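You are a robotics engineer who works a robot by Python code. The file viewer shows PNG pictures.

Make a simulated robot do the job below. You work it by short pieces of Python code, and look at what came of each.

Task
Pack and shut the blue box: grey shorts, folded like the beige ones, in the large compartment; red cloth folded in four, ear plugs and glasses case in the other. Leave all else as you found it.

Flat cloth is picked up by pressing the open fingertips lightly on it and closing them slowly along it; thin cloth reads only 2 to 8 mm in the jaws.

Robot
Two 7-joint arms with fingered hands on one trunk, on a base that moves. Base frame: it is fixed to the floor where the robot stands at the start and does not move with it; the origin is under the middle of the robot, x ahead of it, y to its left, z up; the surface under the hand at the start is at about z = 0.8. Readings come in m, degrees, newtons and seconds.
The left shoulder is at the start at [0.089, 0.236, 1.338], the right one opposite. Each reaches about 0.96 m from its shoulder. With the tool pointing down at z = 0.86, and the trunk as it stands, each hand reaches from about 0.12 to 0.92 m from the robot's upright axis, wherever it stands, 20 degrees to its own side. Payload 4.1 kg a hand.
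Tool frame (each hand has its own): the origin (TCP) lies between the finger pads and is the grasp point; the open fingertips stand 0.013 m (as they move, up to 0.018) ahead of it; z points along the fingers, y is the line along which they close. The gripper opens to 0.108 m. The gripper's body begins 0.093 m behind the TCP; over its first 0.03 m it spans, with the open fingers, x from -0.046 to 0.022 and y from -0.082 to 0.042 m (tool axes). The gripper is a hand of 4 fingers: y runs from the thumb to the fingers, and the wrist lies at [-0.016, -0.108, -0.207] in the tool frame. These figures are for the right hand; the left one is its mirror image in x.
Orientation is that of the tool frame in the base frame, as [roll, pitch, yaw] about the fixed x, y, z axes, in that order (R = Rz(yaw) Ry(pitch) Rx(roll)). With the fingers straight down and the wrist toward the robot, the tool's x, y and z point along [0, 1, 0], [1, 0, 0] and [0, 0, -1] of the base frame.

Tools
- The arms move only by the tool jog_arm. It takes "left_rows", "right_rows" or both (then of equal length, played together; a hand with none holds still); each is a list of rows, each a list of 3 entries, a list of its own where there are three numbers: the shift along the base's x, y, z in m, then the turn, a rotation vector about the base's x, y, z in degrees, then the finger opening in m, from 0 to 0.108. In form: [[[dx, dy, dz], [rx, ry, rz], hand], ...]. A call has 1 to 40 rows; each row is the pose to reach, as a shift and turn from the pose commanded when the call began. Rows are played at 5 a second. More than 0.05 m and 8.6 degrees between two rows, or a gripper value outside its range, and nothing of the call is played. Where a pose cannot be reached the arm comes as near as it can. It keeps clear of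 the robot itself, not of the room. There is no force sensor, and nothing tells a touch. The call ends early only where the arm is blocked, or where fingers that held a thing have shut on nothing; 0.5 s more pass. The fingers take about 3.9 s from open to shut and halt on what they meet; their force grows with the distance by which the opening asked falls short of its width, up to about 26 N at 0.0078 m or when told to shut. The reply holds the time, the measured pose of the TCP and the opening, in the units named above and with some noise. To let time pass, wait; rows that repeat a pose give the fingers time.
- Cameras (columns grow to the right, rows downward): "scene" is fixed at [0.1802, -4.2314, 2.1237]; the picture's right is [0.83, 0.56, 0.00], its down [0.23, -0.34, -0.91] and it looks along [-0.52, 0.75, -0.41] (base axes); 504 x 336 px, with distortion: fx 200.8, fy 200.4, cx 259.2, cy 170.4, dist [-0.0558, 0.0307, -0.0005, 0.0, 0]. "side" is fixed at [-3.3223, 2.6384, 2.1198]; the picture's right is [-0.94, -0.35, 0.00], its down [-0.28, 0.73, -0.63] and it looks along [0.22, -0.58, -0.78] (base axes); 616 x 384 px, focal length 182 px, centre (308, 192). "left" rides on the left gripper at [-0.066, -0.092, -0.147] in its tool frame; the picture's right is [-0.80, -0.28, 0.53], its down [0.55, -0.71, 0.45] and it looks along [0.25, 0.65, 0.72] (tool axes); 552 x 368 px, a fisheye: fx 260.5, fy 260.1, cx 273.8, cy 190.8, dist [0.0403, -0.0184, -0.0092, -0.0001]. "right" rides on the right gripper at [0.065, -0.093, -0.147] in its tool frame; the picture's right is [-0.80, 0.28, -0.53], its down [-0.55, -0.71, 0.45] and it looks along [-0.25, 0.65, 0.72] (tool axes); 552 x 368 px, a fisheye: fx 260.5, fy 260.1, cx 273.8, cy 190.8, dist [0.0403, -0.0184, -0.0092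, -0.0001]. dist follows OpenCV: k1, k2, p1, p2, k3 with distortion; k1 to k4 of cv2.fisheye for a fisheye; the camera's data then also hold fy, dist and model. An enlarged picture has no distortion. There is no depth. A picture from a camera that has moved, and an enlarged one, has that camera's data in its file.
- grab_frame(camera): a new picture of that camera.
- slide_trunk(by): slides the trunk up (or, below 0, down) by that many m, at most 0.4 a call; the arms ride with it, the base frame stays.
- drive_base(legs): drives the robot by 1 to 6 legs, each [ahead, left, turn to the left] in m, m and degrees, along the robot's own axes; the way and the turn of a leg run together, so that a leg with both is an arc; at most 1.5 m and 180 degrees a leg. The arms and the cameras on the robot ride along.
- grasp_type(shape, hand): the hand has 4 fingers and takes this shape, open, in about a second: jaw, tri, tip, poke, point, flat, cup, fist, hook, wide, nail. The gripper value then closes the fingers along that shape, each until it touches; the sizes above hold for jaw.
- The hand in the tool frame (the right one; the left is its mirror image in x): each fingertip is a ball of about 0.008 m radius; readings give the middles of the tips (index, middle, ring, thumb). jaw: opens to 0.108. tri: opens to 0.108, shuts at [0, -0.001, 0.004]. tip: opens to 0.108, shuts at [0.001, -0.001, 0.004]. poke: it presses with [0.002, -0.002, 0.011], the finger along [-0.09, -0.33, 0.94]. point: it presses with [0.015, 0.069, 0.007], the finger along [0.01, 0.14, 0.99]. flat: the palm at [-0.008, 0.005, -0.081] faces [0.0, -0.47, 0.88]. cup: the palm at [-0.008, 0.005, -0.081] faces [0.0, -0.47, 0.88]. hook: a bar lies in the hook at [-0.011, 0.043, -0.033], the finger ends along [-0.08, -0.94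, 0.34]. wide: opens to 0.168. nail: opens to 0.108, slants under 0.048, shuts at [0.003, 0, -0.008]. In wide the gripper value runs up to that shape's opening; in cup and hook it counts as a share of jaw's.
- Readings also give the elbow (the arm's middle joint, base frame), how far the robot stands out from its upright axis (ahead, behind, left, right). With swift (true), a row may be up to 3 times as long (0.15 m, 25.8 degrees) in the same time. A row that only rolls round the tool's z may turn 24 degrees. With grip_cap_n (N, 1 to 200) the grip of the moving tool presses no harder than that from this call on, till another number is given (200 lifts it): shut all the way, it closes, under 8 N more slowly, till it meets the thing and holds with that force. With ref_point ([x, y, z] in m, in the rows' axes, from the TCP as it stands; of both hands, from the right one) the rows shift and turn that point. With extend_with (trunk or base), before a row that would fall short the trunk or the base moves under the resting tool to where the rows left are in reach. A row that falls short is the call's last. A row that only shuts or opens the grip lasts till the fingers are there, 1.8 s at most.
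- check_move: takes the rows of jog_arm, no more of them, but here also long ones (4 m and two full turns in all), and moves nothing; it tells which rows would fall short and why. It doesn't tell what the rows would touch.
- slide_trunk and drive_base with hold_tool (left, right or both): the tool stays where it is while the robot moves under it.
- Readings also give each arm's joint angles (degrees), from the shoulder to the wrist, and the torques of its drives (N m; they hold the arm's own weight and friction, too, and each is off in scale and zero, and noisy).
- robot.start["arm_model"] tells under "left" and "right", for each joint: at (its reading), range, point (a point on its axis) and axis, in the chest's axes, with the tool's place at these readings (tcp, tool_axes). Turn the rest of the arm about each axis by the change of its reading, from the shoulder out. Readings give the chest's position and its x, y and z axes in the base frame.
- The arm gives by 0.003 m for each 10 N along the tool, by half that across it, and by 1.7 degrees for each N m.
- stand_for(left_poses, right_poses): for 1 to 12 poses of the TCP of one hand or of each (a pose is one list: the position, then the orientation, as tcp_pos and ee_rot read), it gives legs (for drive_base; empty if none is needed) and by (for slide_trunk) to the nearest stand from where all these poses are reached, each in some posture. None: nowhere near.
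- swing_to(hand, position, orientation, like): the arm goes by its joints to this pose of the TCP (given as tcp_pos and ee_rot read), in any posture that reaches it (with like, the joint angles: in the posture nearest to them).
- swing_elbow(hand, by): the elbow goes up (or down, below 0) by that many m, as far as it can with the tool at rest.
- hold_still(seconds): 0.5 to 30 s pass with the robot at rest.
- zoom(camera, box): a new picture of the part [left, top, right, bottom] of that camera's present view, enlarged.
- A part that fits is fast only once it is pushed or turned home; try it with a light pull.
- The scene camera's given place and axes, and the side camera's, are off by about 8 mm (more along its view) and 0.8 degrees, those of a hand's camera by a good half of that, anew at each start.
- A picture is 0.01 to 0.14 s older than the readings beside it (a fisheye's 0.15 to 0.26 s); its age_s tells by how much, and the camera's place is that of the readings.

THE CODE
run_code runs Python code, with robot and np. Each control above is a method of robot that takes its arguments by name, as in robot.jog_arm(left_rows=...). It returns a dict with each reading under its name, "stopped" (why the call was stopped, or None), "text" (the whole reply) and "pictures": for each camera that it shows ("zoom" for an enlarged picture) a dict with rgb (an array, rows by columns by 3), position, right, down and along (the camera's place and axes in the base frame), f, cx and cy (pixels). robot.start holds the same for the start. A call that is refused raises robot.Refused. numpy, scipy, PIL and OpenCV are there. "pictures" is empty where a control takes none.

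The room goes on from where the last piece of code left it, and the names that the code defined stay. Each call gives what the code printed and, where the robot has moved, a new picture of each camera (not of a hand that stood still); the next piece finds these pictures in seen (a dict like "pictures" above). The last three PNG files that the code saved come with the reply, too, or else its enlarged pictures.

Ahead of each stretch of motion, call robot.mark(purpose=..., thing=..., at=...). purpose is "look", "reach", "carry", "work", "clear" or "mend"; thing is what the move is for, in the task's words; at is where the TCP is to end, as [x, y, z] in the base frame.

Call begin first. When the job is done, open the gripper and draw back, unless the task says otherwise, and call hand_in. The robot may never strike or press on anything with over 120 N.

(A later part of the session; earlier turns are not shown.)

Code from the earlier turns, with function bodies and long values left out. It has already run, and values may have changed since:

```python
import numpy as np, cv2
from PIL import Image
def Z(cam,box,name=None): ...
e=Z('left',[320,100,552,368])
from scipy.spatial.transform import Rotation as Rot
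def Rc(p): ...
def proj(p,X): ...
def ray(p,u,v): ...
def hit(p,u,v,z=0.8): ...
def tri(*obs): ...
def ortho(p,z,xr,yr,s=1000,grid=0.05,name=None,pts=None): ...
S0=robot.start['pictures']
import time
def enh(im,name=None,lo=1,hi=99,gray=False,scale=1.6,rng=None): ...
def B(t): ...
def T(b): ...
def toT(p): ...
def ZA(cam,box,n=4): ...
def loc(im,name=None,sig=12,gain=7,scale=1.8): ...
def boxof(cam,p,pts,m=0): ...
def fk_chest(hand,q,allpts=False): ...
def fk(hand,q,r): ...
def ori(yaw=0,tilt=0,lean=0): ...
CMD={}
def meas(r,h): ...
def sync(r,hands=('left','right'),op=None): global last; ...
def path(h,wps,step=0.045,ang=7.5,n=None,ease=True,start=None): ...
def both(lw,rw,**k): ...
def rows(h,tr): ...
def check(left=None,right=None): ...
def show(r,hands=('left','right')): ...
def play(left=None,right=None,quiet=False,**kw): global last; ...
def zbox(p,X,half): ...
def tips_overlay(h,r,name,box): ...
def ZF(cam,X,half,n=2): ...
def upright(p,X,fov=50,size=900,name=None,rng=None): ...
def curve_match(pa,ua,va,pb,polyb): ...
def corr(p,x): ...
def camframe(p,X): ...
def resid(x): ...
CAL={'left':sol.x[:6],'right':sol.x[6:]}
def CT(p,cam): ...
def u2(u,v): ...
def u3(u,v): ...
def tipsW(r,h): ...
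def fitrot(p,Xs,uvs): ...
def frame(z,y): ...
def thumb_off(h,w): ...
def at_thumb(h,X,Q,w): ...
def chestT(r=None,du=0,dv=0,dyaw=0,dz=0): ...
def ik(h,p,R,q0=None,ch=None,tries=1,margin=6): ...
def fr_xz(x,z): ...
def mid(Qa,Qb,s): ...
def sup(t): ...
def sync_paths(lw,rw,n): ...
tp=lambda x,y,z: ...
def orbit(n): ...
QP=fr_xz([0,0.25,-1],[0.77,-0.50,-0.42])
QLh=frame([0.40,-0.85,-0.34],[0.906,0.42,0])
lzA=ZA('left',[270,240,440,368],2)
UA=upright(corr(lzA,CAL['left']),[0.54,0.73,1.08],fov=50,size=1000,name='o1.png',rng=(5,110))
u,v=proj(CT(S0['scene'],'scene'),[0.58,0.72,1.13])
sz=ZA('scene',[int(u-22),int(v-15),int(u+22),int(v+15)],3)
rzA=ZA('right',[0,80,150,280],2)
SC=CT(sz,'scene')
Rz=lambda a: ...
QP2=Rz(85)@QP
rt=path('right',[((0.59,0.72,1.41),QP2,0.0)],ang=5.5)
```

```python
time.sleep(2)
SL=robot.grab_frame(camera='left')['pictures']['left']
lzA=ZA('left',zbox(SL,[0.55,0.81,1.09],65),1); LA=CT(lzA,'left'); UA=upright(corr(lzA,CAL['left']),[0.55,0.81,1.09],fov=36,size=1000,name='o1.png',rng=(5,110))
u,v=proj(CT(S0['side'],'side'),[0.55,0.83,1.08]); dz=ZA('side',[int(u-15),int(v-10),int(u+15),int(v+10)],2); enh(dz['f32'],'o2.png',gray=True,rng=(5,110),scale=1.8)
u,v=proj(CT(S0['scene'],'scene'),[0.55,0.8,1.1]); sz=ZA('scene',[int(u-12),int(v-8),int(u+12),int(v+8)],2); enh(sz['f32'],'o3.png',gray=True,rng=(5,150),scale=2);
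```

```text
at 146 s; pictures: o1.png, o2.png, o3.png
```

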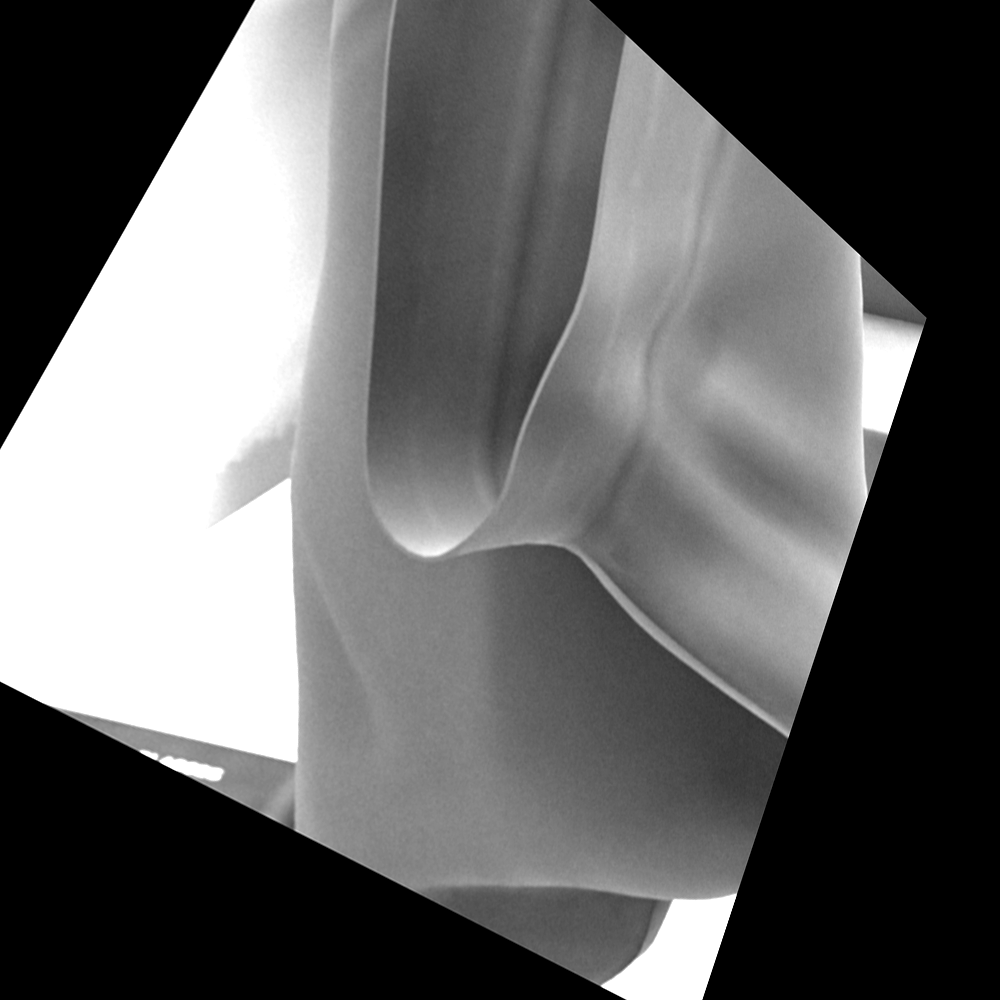

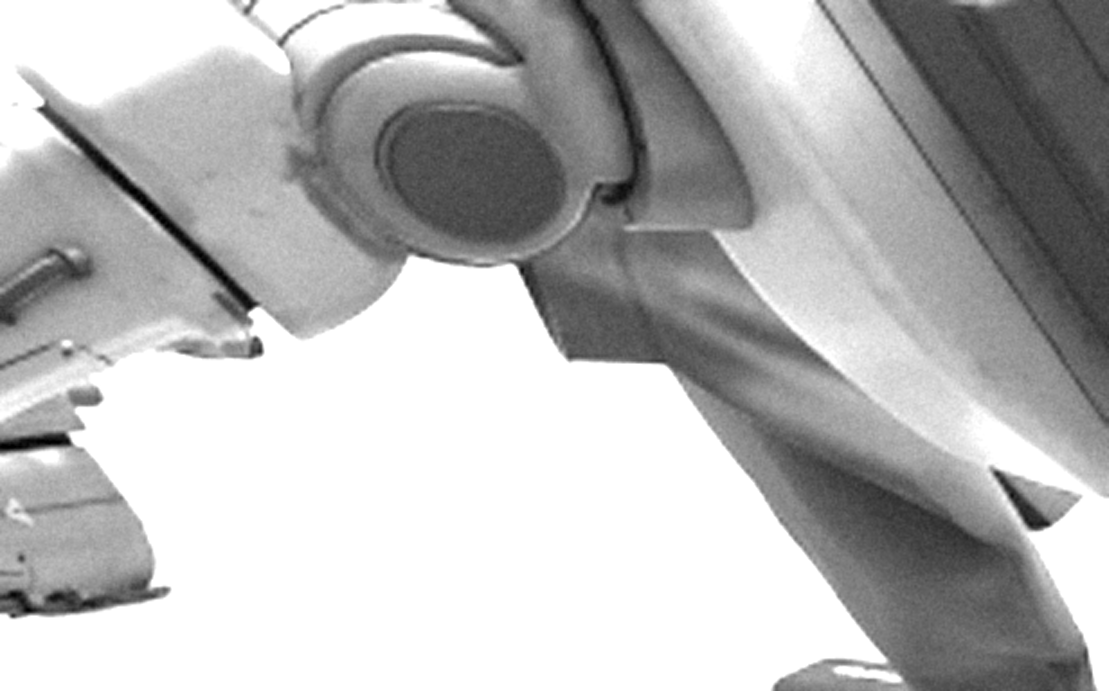

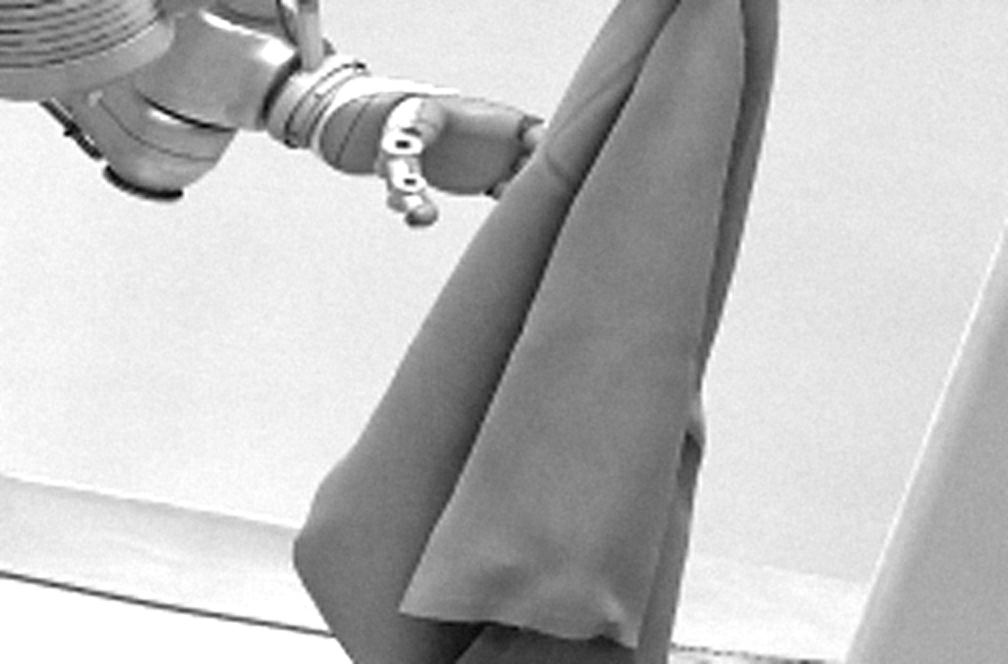

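```python
lzB=ZA('left',zbox(SL,[0.55,0.80,1.08],70),5); UB=upright(corr(lzB,CAL['left']),UA['position']+0.33*ray(UA,600,520),fov=28,size=1000)
loc(UB['rgb'],'o1.png',gain=9,scale=1,sig=20)
D=CT(dz,'side')
print('bottom',tri((UA,432,555),(D,568/1.8,360/1.8)),'bandbottom',tri((UA,572,546),(D,667/1.8,363/1.8)))
rimD=np.array([(520,265),(545,310),(568,360)])/1.8
for q in [(490,520),(510,480),(530,410),(560,345),(375,500),(366,440),(372,330)]:
    print(q,curve_match(UA,*q,D,rimD))
bandD=np.array([(622,235),(640,295),(667,363)])/1.8
for q in [(620,480),(645,425),(655,345)]:
    print('band',q,curve_match(UA,*q,D,bandD))
tw=T(tipsW(last,'left')); print(proj(D,tw)*1.8)
```

```text
bottom (array([0.5563, 0.8292, 1.0822]), array([0.0013, 0.0013])) bandbottom (array([0.5393, 0.7954, 1.0728]), array([0.0007, 0.0007]))
(490, 520) (array([0.539 , 0.832 , 1.0994]), np.float64(0.0001), array([307.36467236, 182.19373219]))
(510, 480) (array([0.5348, 0.8311, 1.1098]), np.float64(0.0001), array([301.70940171, 170.2991453 ]))
(530, 410) (array([0.5311, 0.8296, 1.126 ]), np.float64(0.0), array([291.02564103, 151.06837607]))
(560, 345) (array([0.526 , 0.8286, 1.1352]), np.float64(0.0053), array([288.88888889, 147.22222222]))
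(375, 500) (array([0.5775, 0.8201, 1.0867]), np.float64(0.0), array([309.33048433, 186.46723647]))
(366, 440) (array([0.583 , 0.8149, 1.0986]), np.float64(0.0001), array([301.35327635, 169.65811966]))
(372, 330) (array([0.5847, 0.8096, 1.1196]), np.float64(0.0036), array([288.88888889, 147.22222222]))
band (620, 480) (array([0.5283, 0.7935, 1.0938]), np.float64(0.0002), array([360.94017094, 177.45014245]))
band (645, 425) (array([0.5242, 0.7906, 1.1074]), np.float64(0.0), array([354.78632479, 161.32478632]))
band (655, 345) (array([0.5265, 0.783 , 1.123 ]), np.float64(0.0001), array([348.37606838, 139.95726496]))
[[ 49.63650937 304.95309016]
 [ 71.90207976 350.13177809]
 [ 84.47168795 392.8483188 ]
 [234.87000368 341.81317732]]
at 146 s; pictures: o1.png
```

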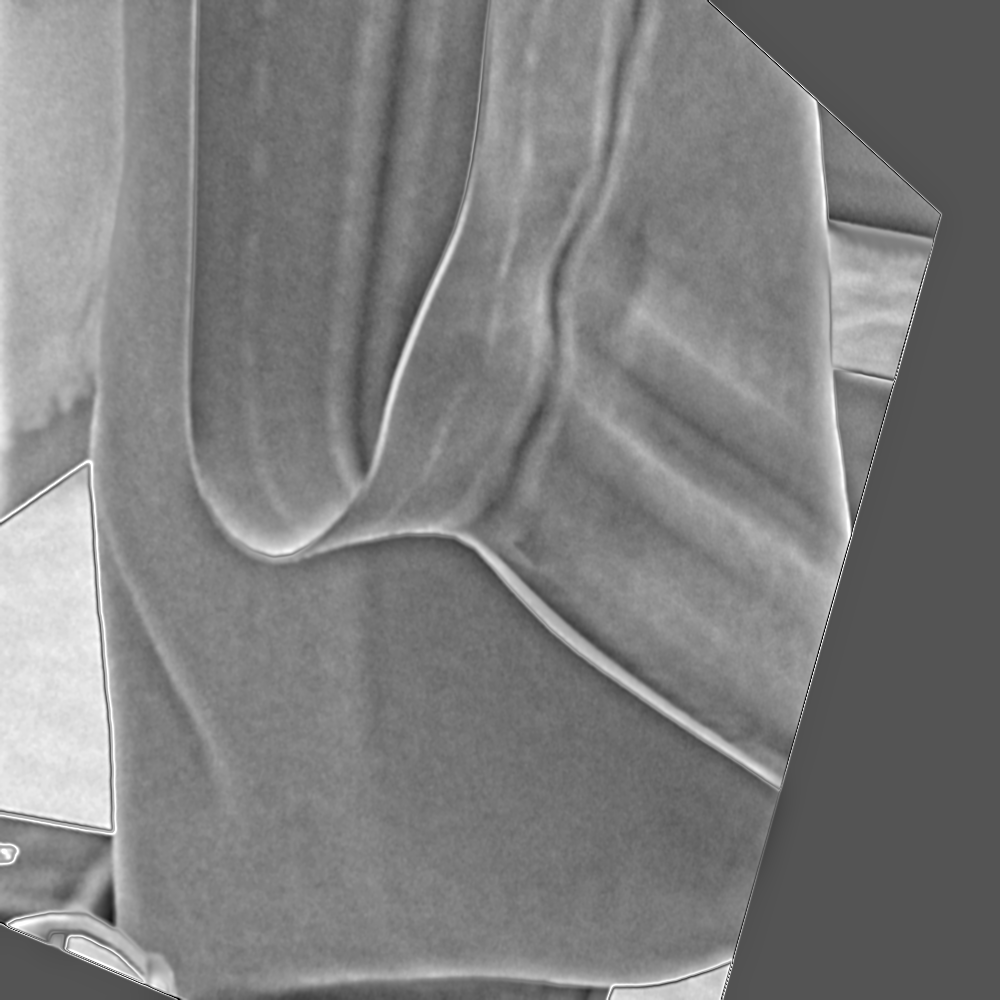

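```python
zL=np.array([np.cos(np.radians(-103)),np.sin(np.radians(-103)),-0.33]); yL=np.array([np.cos(np.radians(-13)),np.sin(np.radians(-13)),0.0])
QG2=frame(zL,yL); G2=np.array([0.55,0.805,1.092])
lt=path('left',[(G2-0.11*QG2[:,2],mid(QLh,QG2,0.9),0.078),(G2-0.055*QG2[:,2],QG2,0.078)],step=0.035,ang=7)
c=check(lt+path('left',[(G2,QG2,0.078)],start=lt[-1]))
if 'every row' in c['text']:
    robot.mark(purpose='reach',thing='grey shorts',at=B(G2).tolist())
    r=play(lt); time.sleep(1.5)
    lzA=ZA('left',[205,165,395,368],1); LA=CT(lzA,'left'); im=enh(lzA['rgb'],gray=True,rng=(5,130),scale=1.8).copy()
    U_=np.array([[0.5563,0.8292,1.0822],[0.5393,0.7954,1.0728],[0.539,0.832,1.0994],[0.5311,0.8296,1.126],[0.583,0.8149,1.0986],[0.5242,0.7906,1.1074]])
    for a_ in proj(LA,U_)*1.8: cv2.circle(im,(int(a_[0]),int(a_[1])),5,(255,0,0),-1)
    Image.fromarray(im).save('o1.png')
    u,v=proj(CT(S0['side'],'side'),[0.55,0.83,1.08]); dz=ZA('side',[int(u-15),int(v-10),int(u+15),int(v+10)],2); im=enh(dz['f32'],gray=True,rng=(5,130),scale=1.8).copy()
    for a_ in proj(CT(dz,'side'),U_)*1.8: cv2.circle(im,(int(a_[0]),int(a_[1])),4,(255,0,0),-1)
    Image.fromarray(im).save('o2.png')
```

```text
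CHECK every row is in reach
left fingertips at the last pose, as now bent (base frame): [[0.683, 0.71, 1.1], [0.685, 0.716, 1.082], [0.688, 0.725, 1.066], [0.6, 0.746, 1.087]]
left T [0.5604 0.8552 1.1106] err [-0.0014 -0.0007  0.0014] rot err 0.2 w 0.0784 q [52.5, 58.2, -73.8, 94.0, 2.0, 17.0, 144.5] tq [19.78, 10.09, 10.63, 2.23, 0.02, 0.55, -0.19] elbow [0.24 1.28 1.23]
t 148.5 stopped None
at 149 s; pictures: scene, left, side, o1.png, o2.png
```

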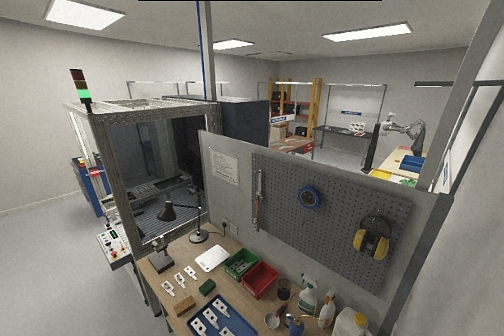

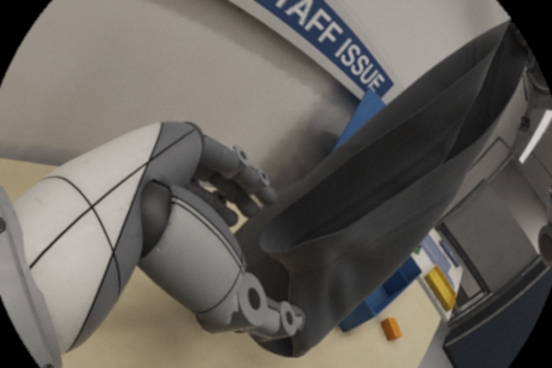

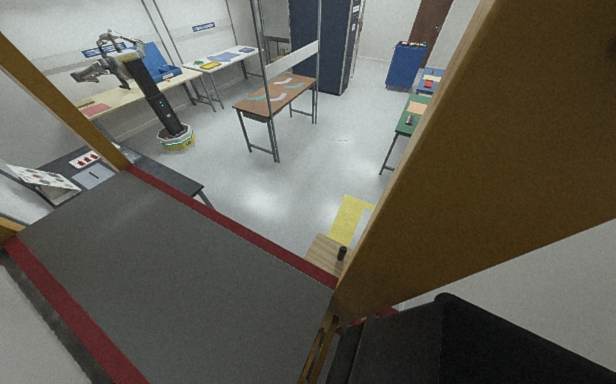

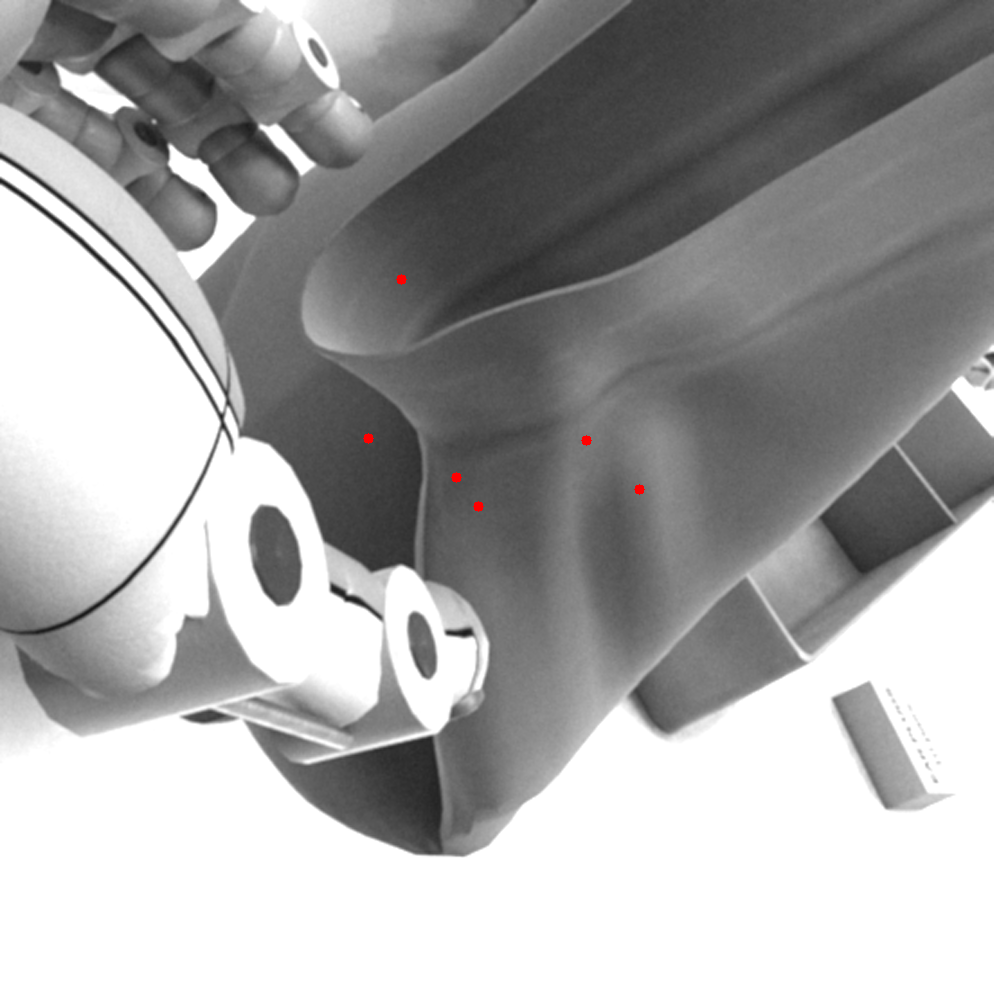

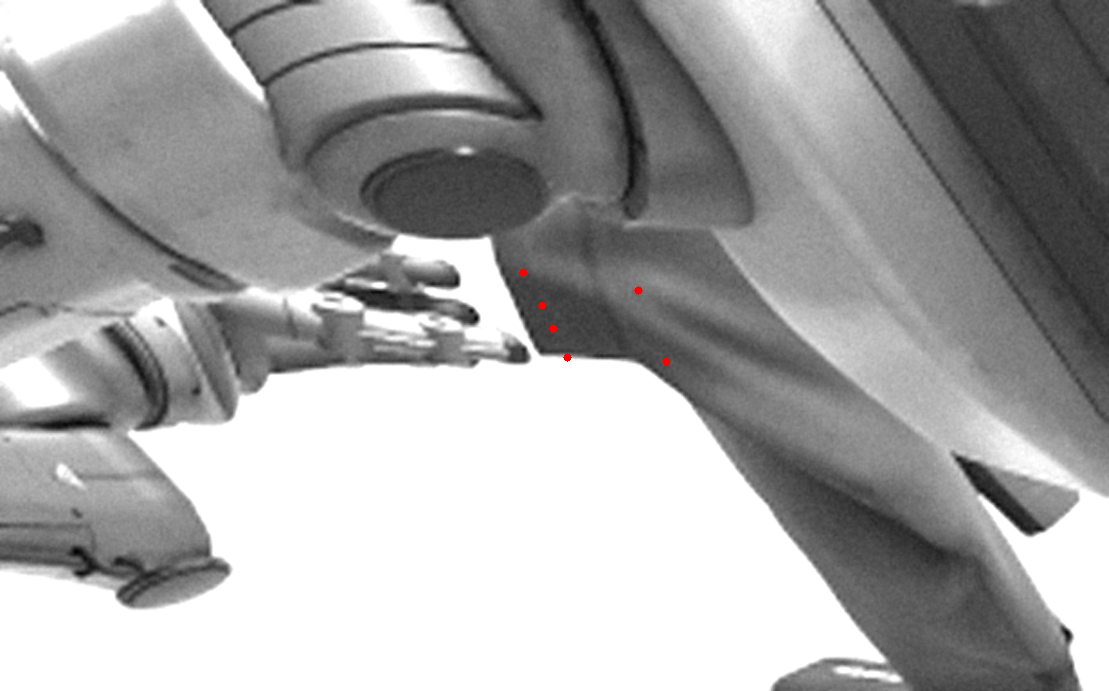

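```python
ims=[]
def snap():
    global lzA,LA,dz,D
    lzA=ZA('left',[205,165,395,368],1); LA=CT(lzA,'left'); im=enh(lzA['rgb'],gray=True,rng=(5,130),scale=1.8).copy()
    for a_ in proj(LA,U_)*1.8: cv2.circle(im,(int(a_[0]),int(a_[1])),5,(255,0,0),-1)
    return im
ims.append(snap()[150:600,200:700])
for i in range(3):
    last=robot.hold_still(seconds=0.7); ims.append(snap()[150:600,200:700])
Image.fromarray(np.vstack([np.hstack(ims[:2]),np.hstack(ims[2:])])).save('o3.png')
Image.fromarray(snap()).save('o1.png')
u,v=proj(CT(S0['side'],'side'),[0.55,0.83,1.08]); dz=ZA('side',[int(u-15),int(v-10),int(u+15),int(v+10)],2); im=enh(dz['f32'],gray=True,rng=(5,130),scale=1.8).copy()
for a_ in proj(CT(dz,'side'),U_)*1.8: cv2.circle(im,(int(a_[0]),int(a_[1])),4,(255,0,0),-1)
Image.fromarray(im).save('o2.png')
```

```text
at 151 s; pictures: scene, side, o3.png, o1.png, o2.png
```

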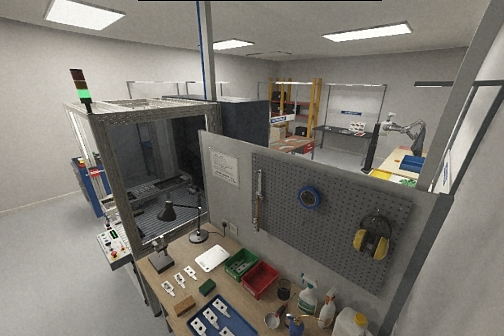

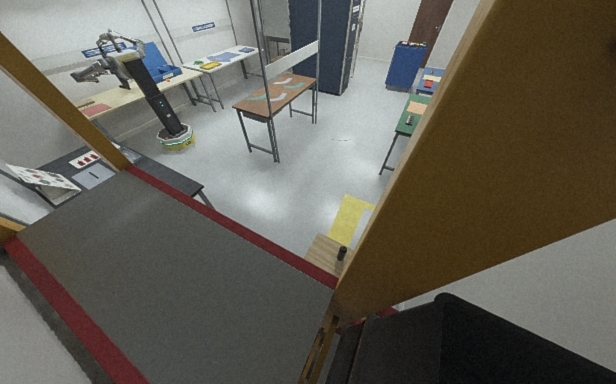

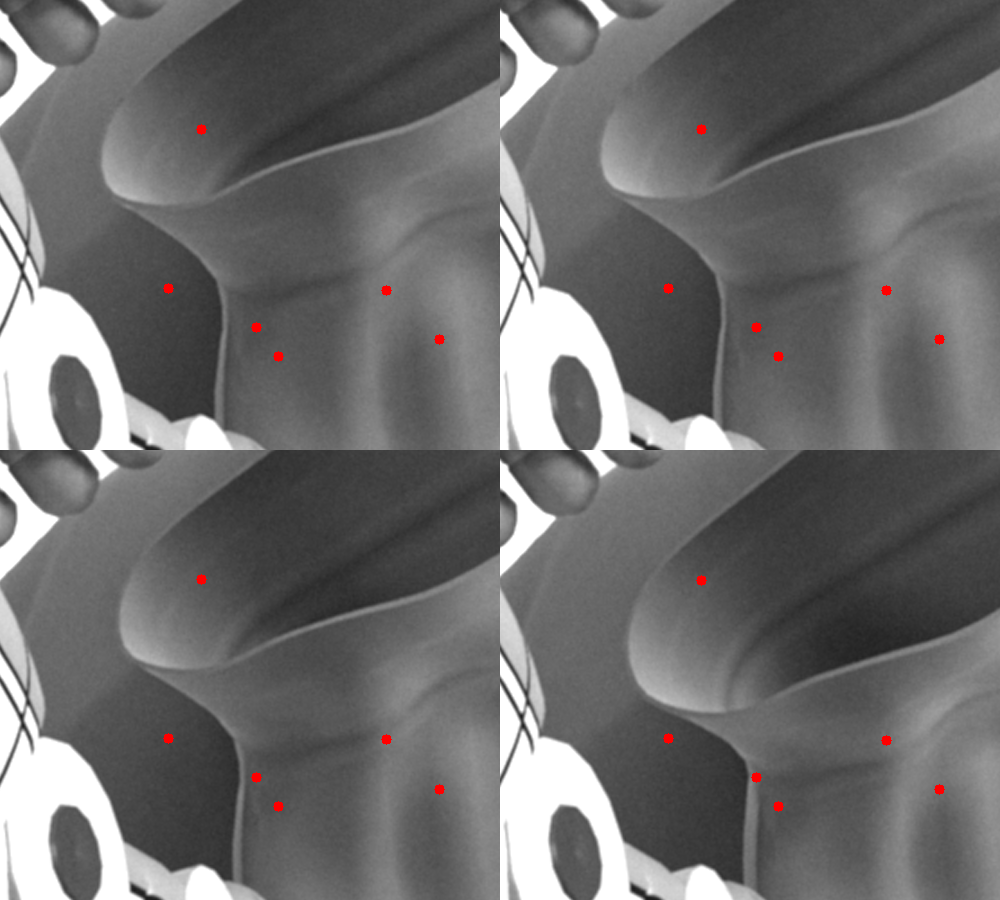

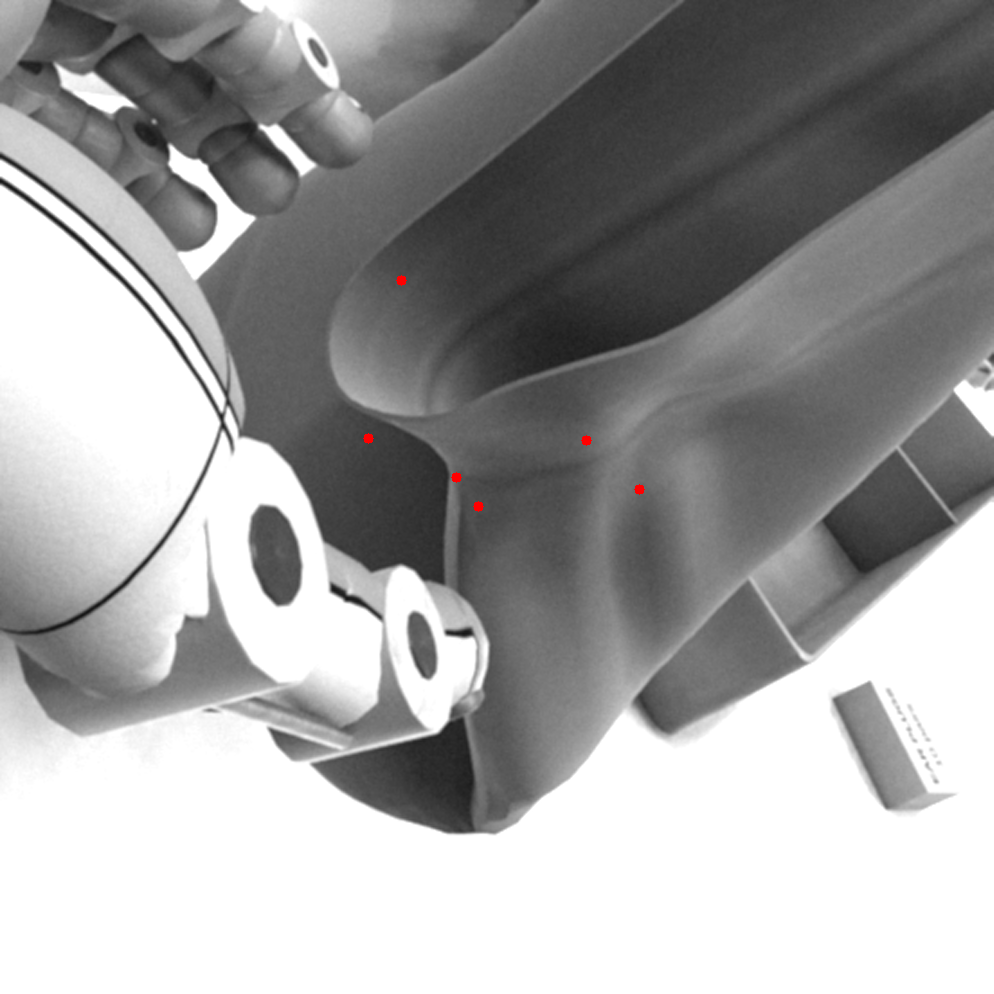

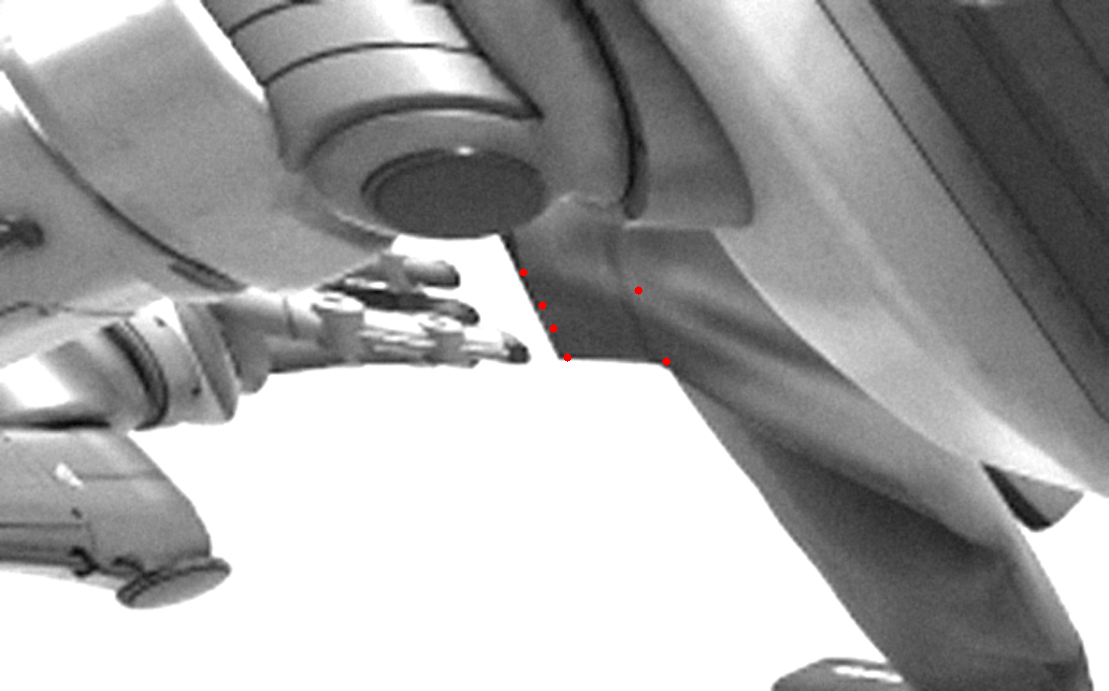

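```python
G2=np.array([0.559,0.802,1.092])
lt=path('left',[(G2-0.035*QG2[:,2],QG2,0.094),(G2,QG2,0.094)],step=0.014)
robot.mark(purpose='reach',thing='grey shorts',at=B(G2).tolist())
r=play(lt+[[G2,QG2,0.065]])
Image.fromarray(snap()).save('o1.png')
```

```text
left T [0.5574 0.8016 1.093 ] err [-0.0016 -0.0004  0.001 ] rot err 0.3 w 0.0649 q [52.3, 52.1, -74.0, 94.1, 1.6, 11.0, 143.0] tq [20.2, 9.16, 10.28, 3.75, -0.09, 0.56, -0.19] elbow [0.25 1.26 1.21]
t 154.7 stopped None
at 155 s; pictures: scene, left, side, o1.png
```

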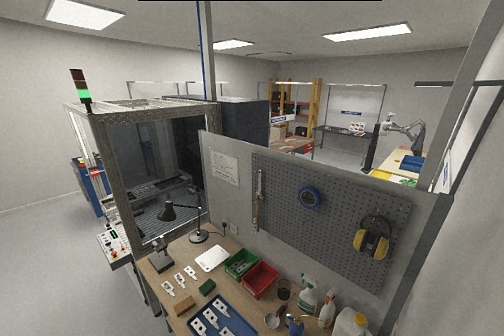

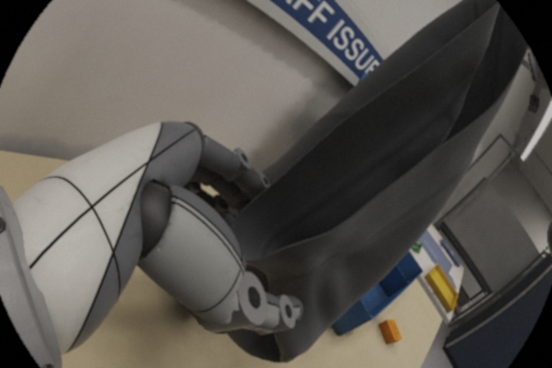

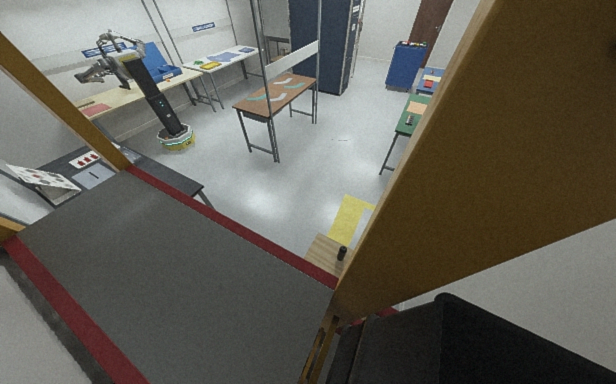

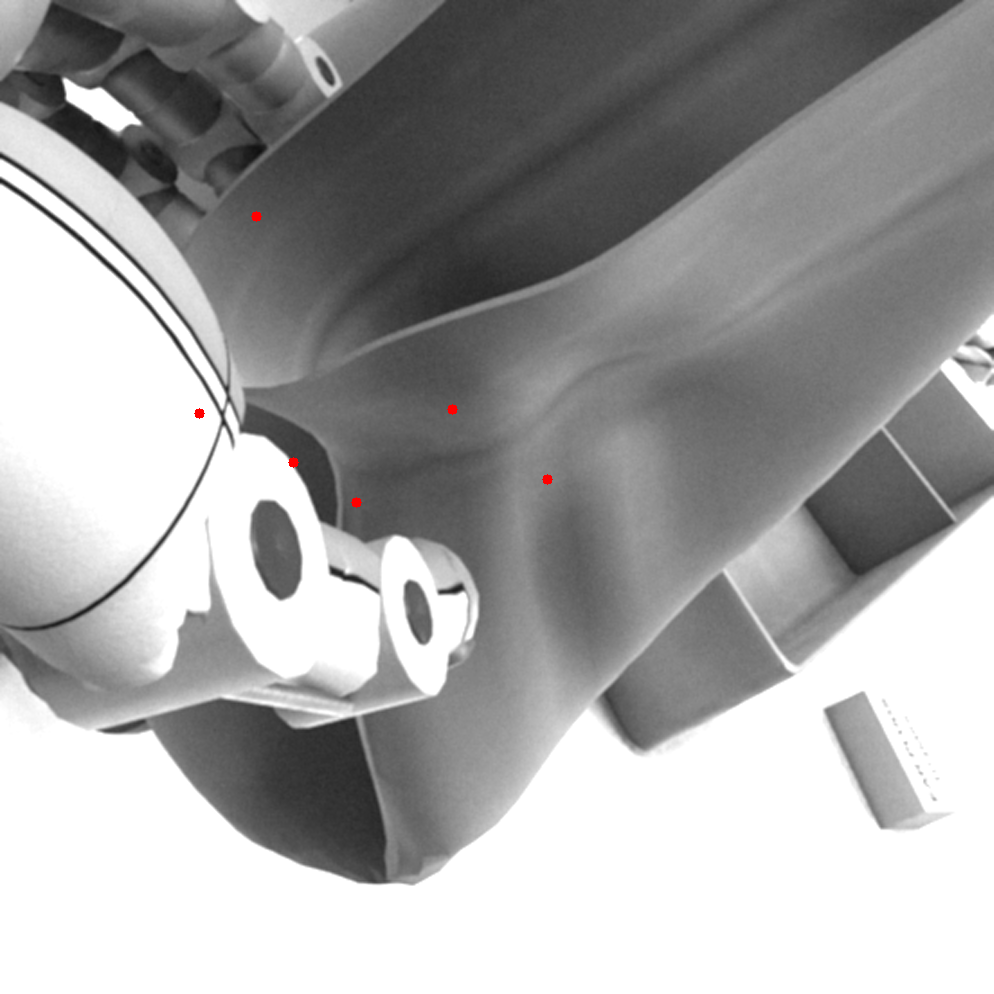

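```python
G2b=G2+np.array([0.003,-0.002,0.006])
r=play([[G2b,QG2,0.055],[G2b,QG2,0.03],[G2b,QG2,0.0]]); print(r['left_fingertips'])
U_=U_[:0]
lzA=ZA('left',[205,165,395,368],1); enh(lzA['rgb'],'o1.png',gray=True,rng=(5,130),scale=1.8)
print(np.linalg.norm(meas(r,'left')[0]-meas(r,'right')[0]))
```

```text
left T [0.5605 0.7992 1.0989] err [-0.0015 -0.0008  0.0009] rot err 0.3 w 0.017 q [53.3, 52.1, -74.4, 94.0, 1.9, 10.9, 143.5] tq [20.68, 8.65, 10.1, 3.26, -0.13, 0.56, -0.08] elbow [0.26 1.25 1.21]
t 156.4 stopped None
[[-0.0085, 0.0122, 0.0018], [0.0106, 0.0117, 0.0007], [0.0277, 0.0144, 0.0001], [-0.0022, -0.0032, -0.002]]
0.3225663497638896
at 157 s; pictures: scene, left, side, o1.png
```

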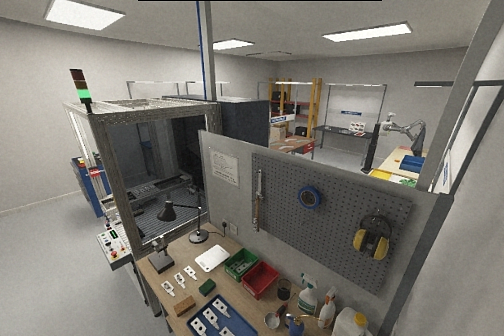

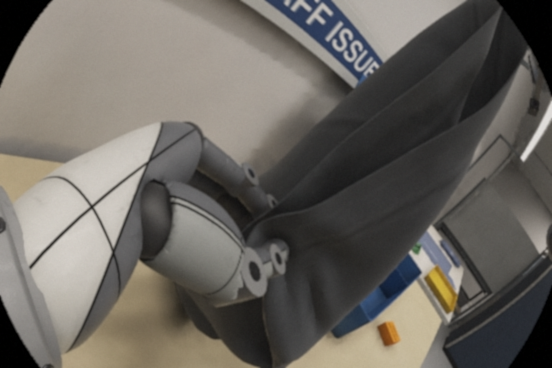

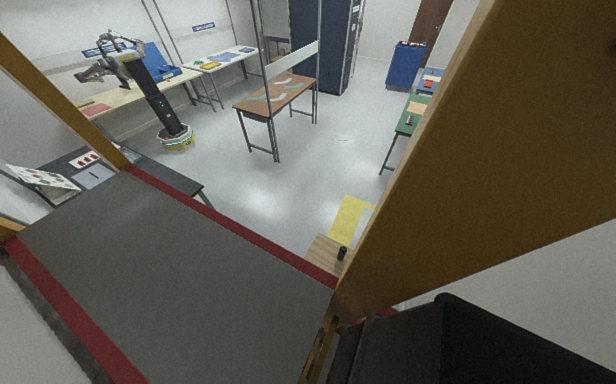

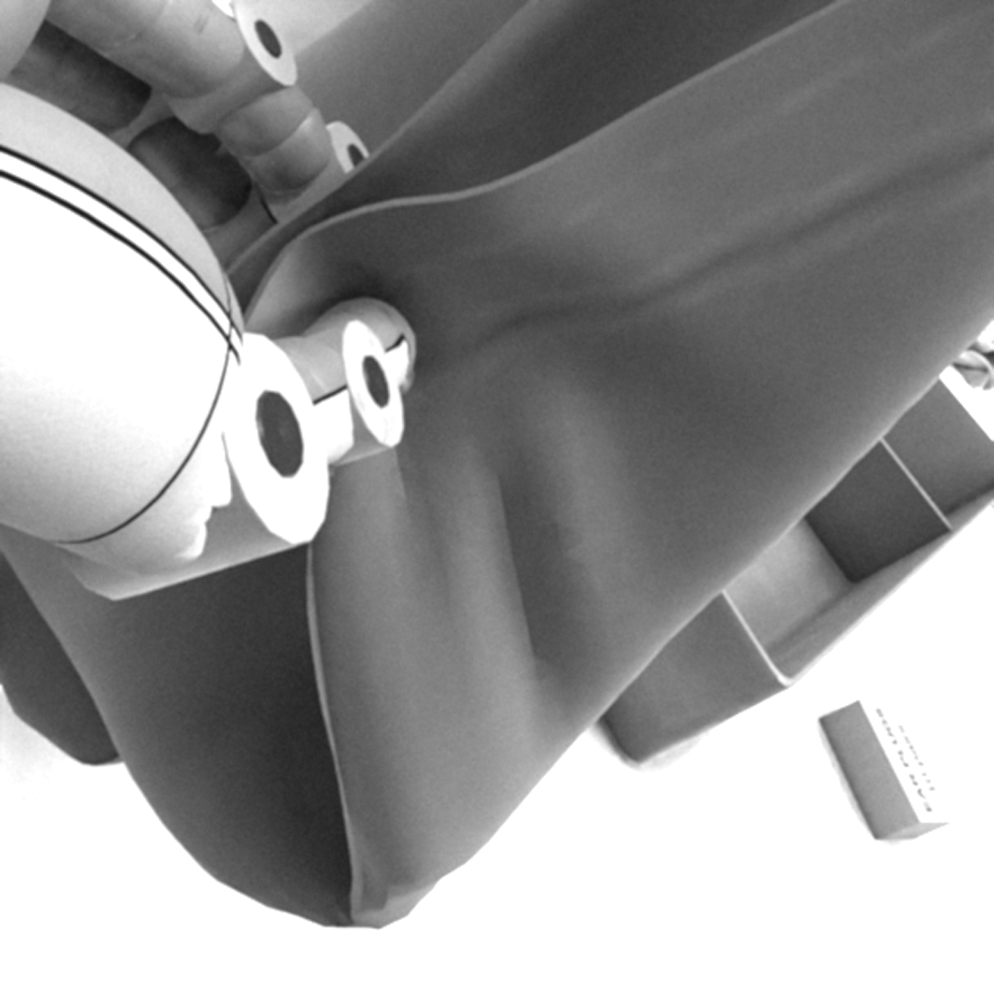

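```python
QR4=ori(8,20); QL5=ori(-8,20)
def orbit2(n):
    lt=[];rt=[]; L0=CMD['left'][0].copy(); R0_=CMD['right'][0].copy(); R1=np.array([0.53,0.64,1.32])
    d0=L0-R0_; a0=np.arctan2(d0[1],-d0[2]); r0=np.hypot(d0[1],d0[2]); Ql=CMD['left'][1]; Qr=CMD['right'][1]
    w=np.ones(n); w[0]=w[-1]=0.5
    for s in np.clip(np.cumsum(w)/w.sum(),0,1):
        Rp=R0_+(R1-R0_)*s; a=a0+(np.pi/2-a0)*s; rad=r0-0.006*np.sin(np.pi*s)
        rt.append([Rp,mid(Qr,QR4,s),0.0]); lt.append([Rp+np.array([d0[0]*(1-s),rad*np.sin(a),-rad*np.cos(a)]),mid(Ql,QL5,s),0.0])
    return lt,rt
print(np.degrees(Rot.from_matrix(CMD['right'][1]@QR4.T).magnitude()),np.degrees(Rot.from_matrix(CMD['left'][1]@QL5.T).magnitude()))
lt,rt=orbit2(18); c=check(lt,rt)
if 'every row' in c['text']:
    robot.mark(purpose='work',thing='grey shorts',at=B(lt[-1][0]).tolist())
    r=play(lt,rt)
```

```text
120.91482254917393 75.09385869718808
CHECK every row is in reach
left fingertips at the last pose, as now bent (base frame): [[0.654, 0.886, 1.321], [0.651, 0.899, 1.321], [0.653, 0.915, 1.321], [0.639, 0.889, 1.32]]
right fingertips at the last pose, as now bent (base frame): [[0.613, 0.584, 1.318], [0.611, 0.561, 1.319], [0.604, 0.543, 1.32], [0.605, 0.573, 1.322]]
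left T [0.5291 0.9614 1.3205] err [-0.0009 -0.0006  0.0005] rot err 0.3 w 0.0014 q [133.0, 75.5, -129.8, 133.5, 40.2, -45.8, 102.6] tq [15.51, -1.5, 8.31, -3.45, -1.08, -0.67, -0.06] elbow [0.16 1.26 1.58]
right T [0.5292 0.64   1.3207] err [-0.0008 -0.      0.0007] rot err 0.2 w 0.0 q [70.5, 56.7, -44.9, 132.9, 44.3, -93.2, 72.2] tq [23.19, 11.76, 8.44, -1.13, -2.05, -0.06, -0.02] elbow [0.29 0.3  1.33]
t 162.6 stopped None
at 163 s; pictures: scene, right, left, side
```

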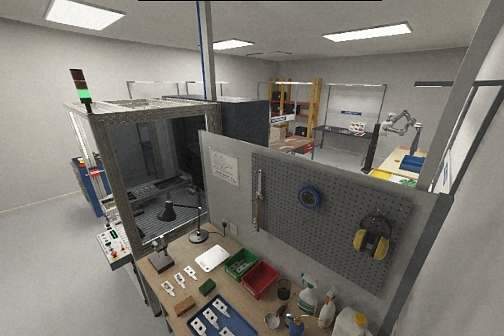

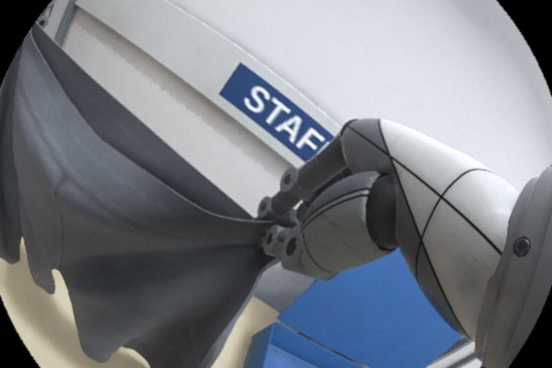

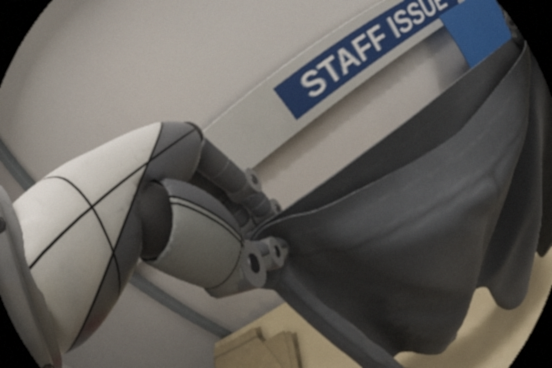

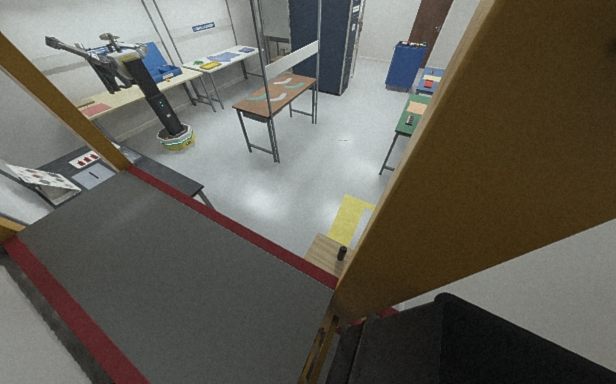

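```python
rzB=ZA('right',[20,150,330,368],1); enh(rzB['rgb'],'o1.png',gray=True,rng=(10,190),scale=1.8)
lzB=ZA('left',[220,150,530,368],1); enh(lzB['rgb'],'o2.png',gray=True,rng=(5,130),scale=1.8)
u,v=proj(CT(S0['scene'],'scene'),[0.53,0.75,1.08]); sz=ZA('scene',[int(u-22),int(v-15),int(u+22),int(v+15)],2); enh(sz['f32'],'o3.png',gray=True,rng=(5,150),scale=2);
```

```text
at 165 s; pictures: o1.png, o2.png, o3.png
```

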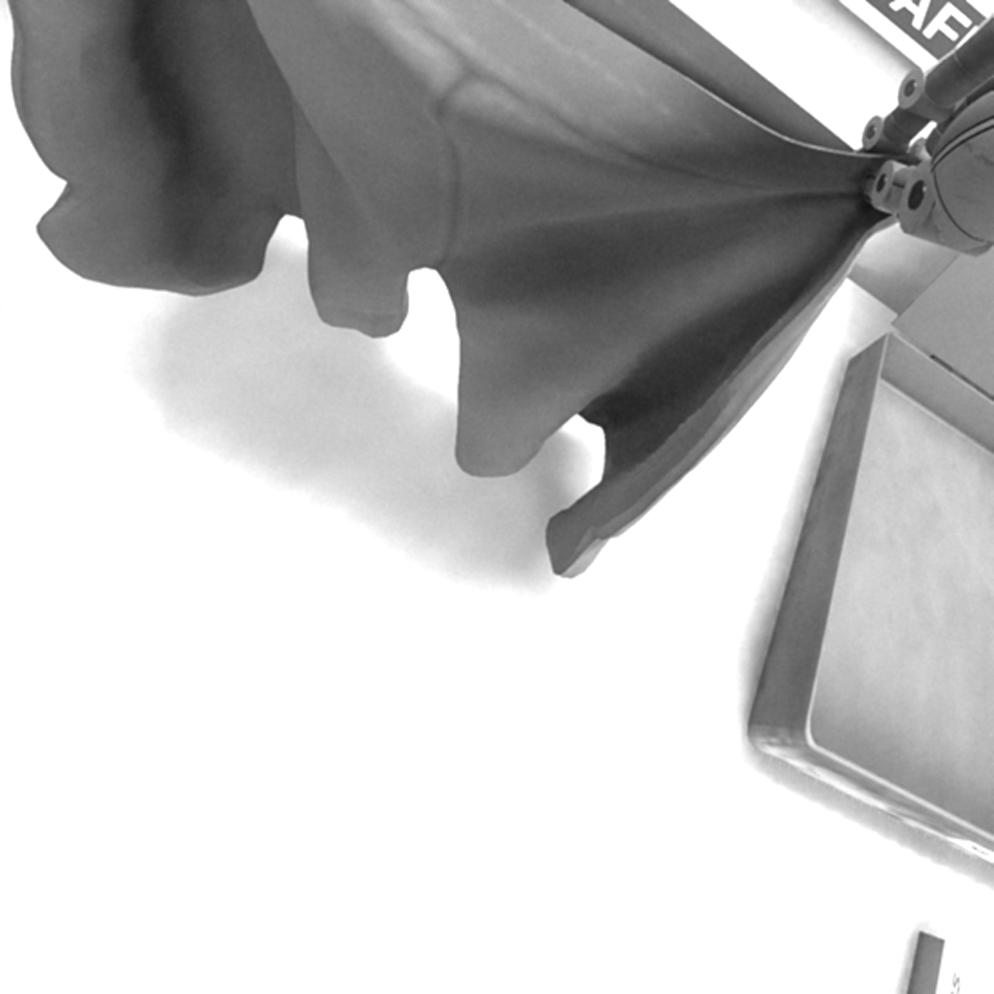

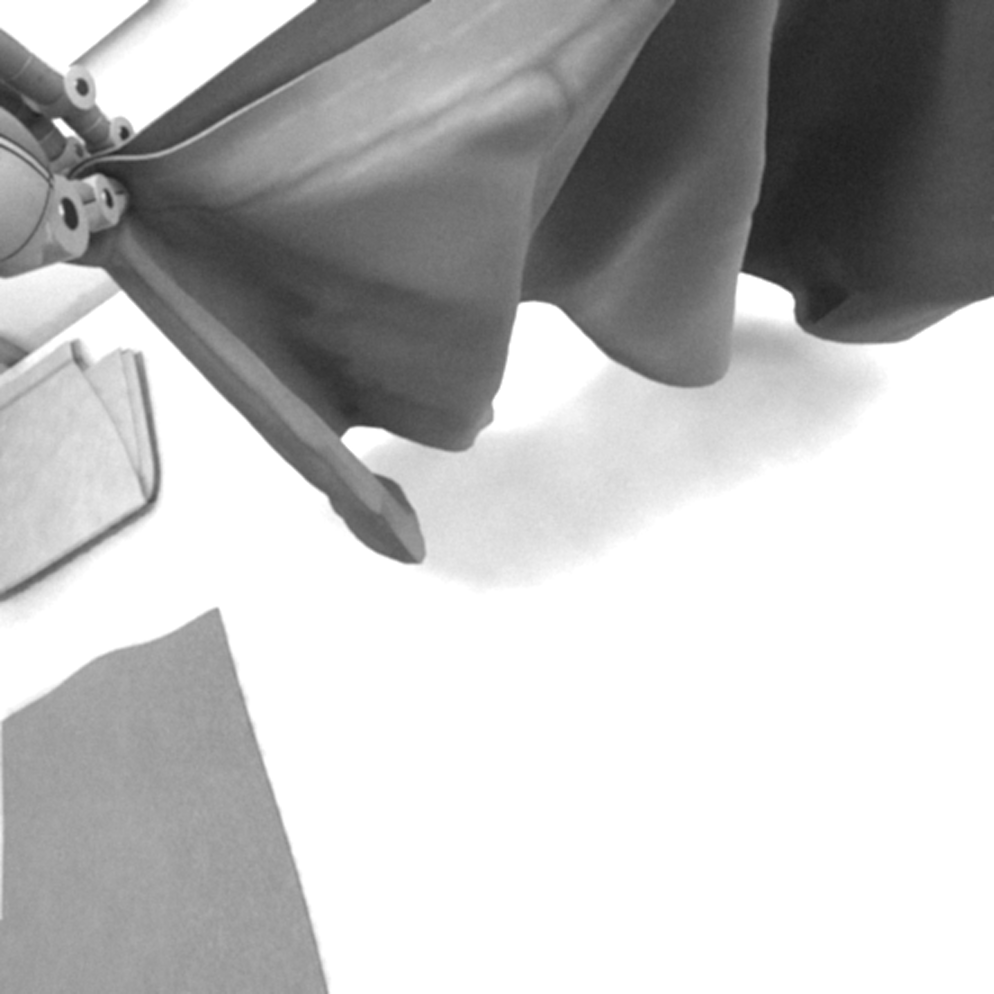

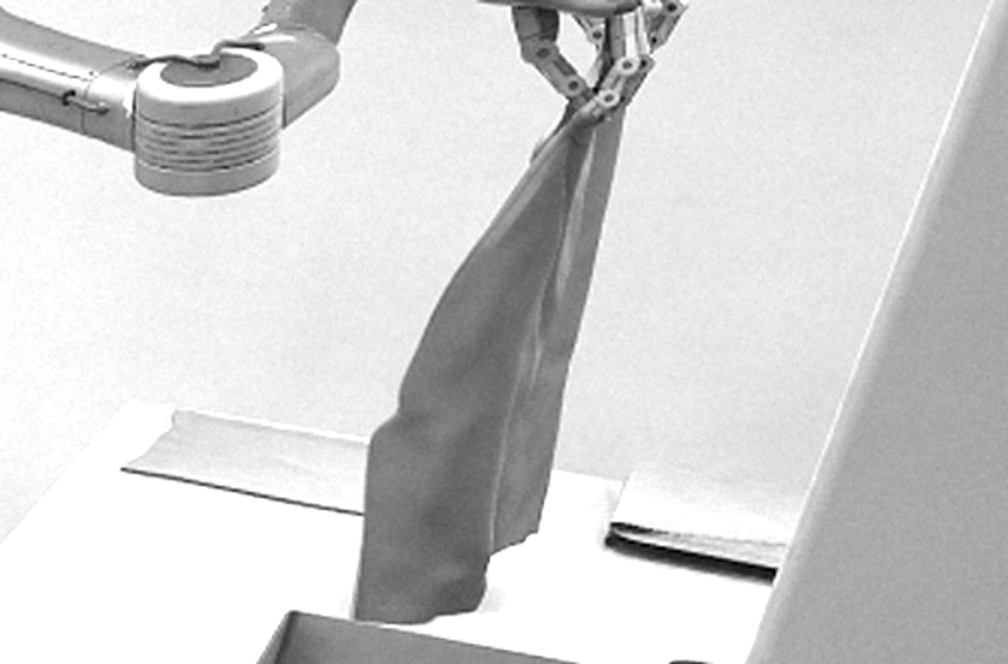

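```python
E=CT(e,'left'); print('front edge',hit(E,0,463,0.8),hit(E,230,502,0.8),hit(E,455,540,0.8))
RB=CT(rzB,'right'); LB=CT(lzB,'left')
print('crotch',tri((RB,425/1.8,268/1.8),(LB,535/1.8,300/1.8)))
print('hem inner R',tri((RB,485/1.8,476/1.8),(LB,695/1.8,386/1.8)),'hem inner L',tri((RB,380/1.8,337/1.8),(LB,455/1.8,450/1.8)))
robot.mark(purpose='work',thing='grey shorts',at=B([0.10,0.80,1.32]).tolist())
ops={h:CMD[h][2] for h in CMD}
r=robot.drive_base(legs=[[-0.43,0,0]]); sync(r); show(r); print(T(list(r['robot x, y, heading'][:2])+[0]),r['robot x, y, heading'])
```

```text
front edge [0.18069644 1.19369634 0.8       ] [0.17466373 0.54970349 0.8       ] [0.17211199 0.26622785 0.8       ]
crotch (array([0.514 , 0.8137, 1.0736]), array([0.0008, 0.0008]))
hem inner R (array([0.5048, 0.7152, 0.8095]), array([0.0002, 0.0002])) hem inner L (array([0.5663, 0.904 , 0.723 ]), array([0.0038, 0.0038]))
left T [0.0984 0.9582 1.3206] err [0. 0. 0.] rot err 0.0 w 0.0 q [133.0, 75.4, -129.8, 133.5, 40.1, -45.8, 102.7] tq [16.16, -0.11, 7.56, -3.87, -0.81, -0.92, -0.19] elbow [-0.27  1.26  1.58]
right T [0.0982 0.6367 1.3206] err [0. 0. 0.] rot err 0.0 w 0.0 q [70.4, 56.8, -44.9, 132.8, 44.3, -93.1, 72.0] tq [21.15, 13.36, 8.57, -1.48, -2.18, -0.52, -0.07] elbow [-0.14  0.3   1.33]
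t 168.3 stopped None
[-0.52936386  0.76982493  0.        ] [-0.4316, 0.8286, -7.1]
at 168 s; pictures: scene, right, left, side
```

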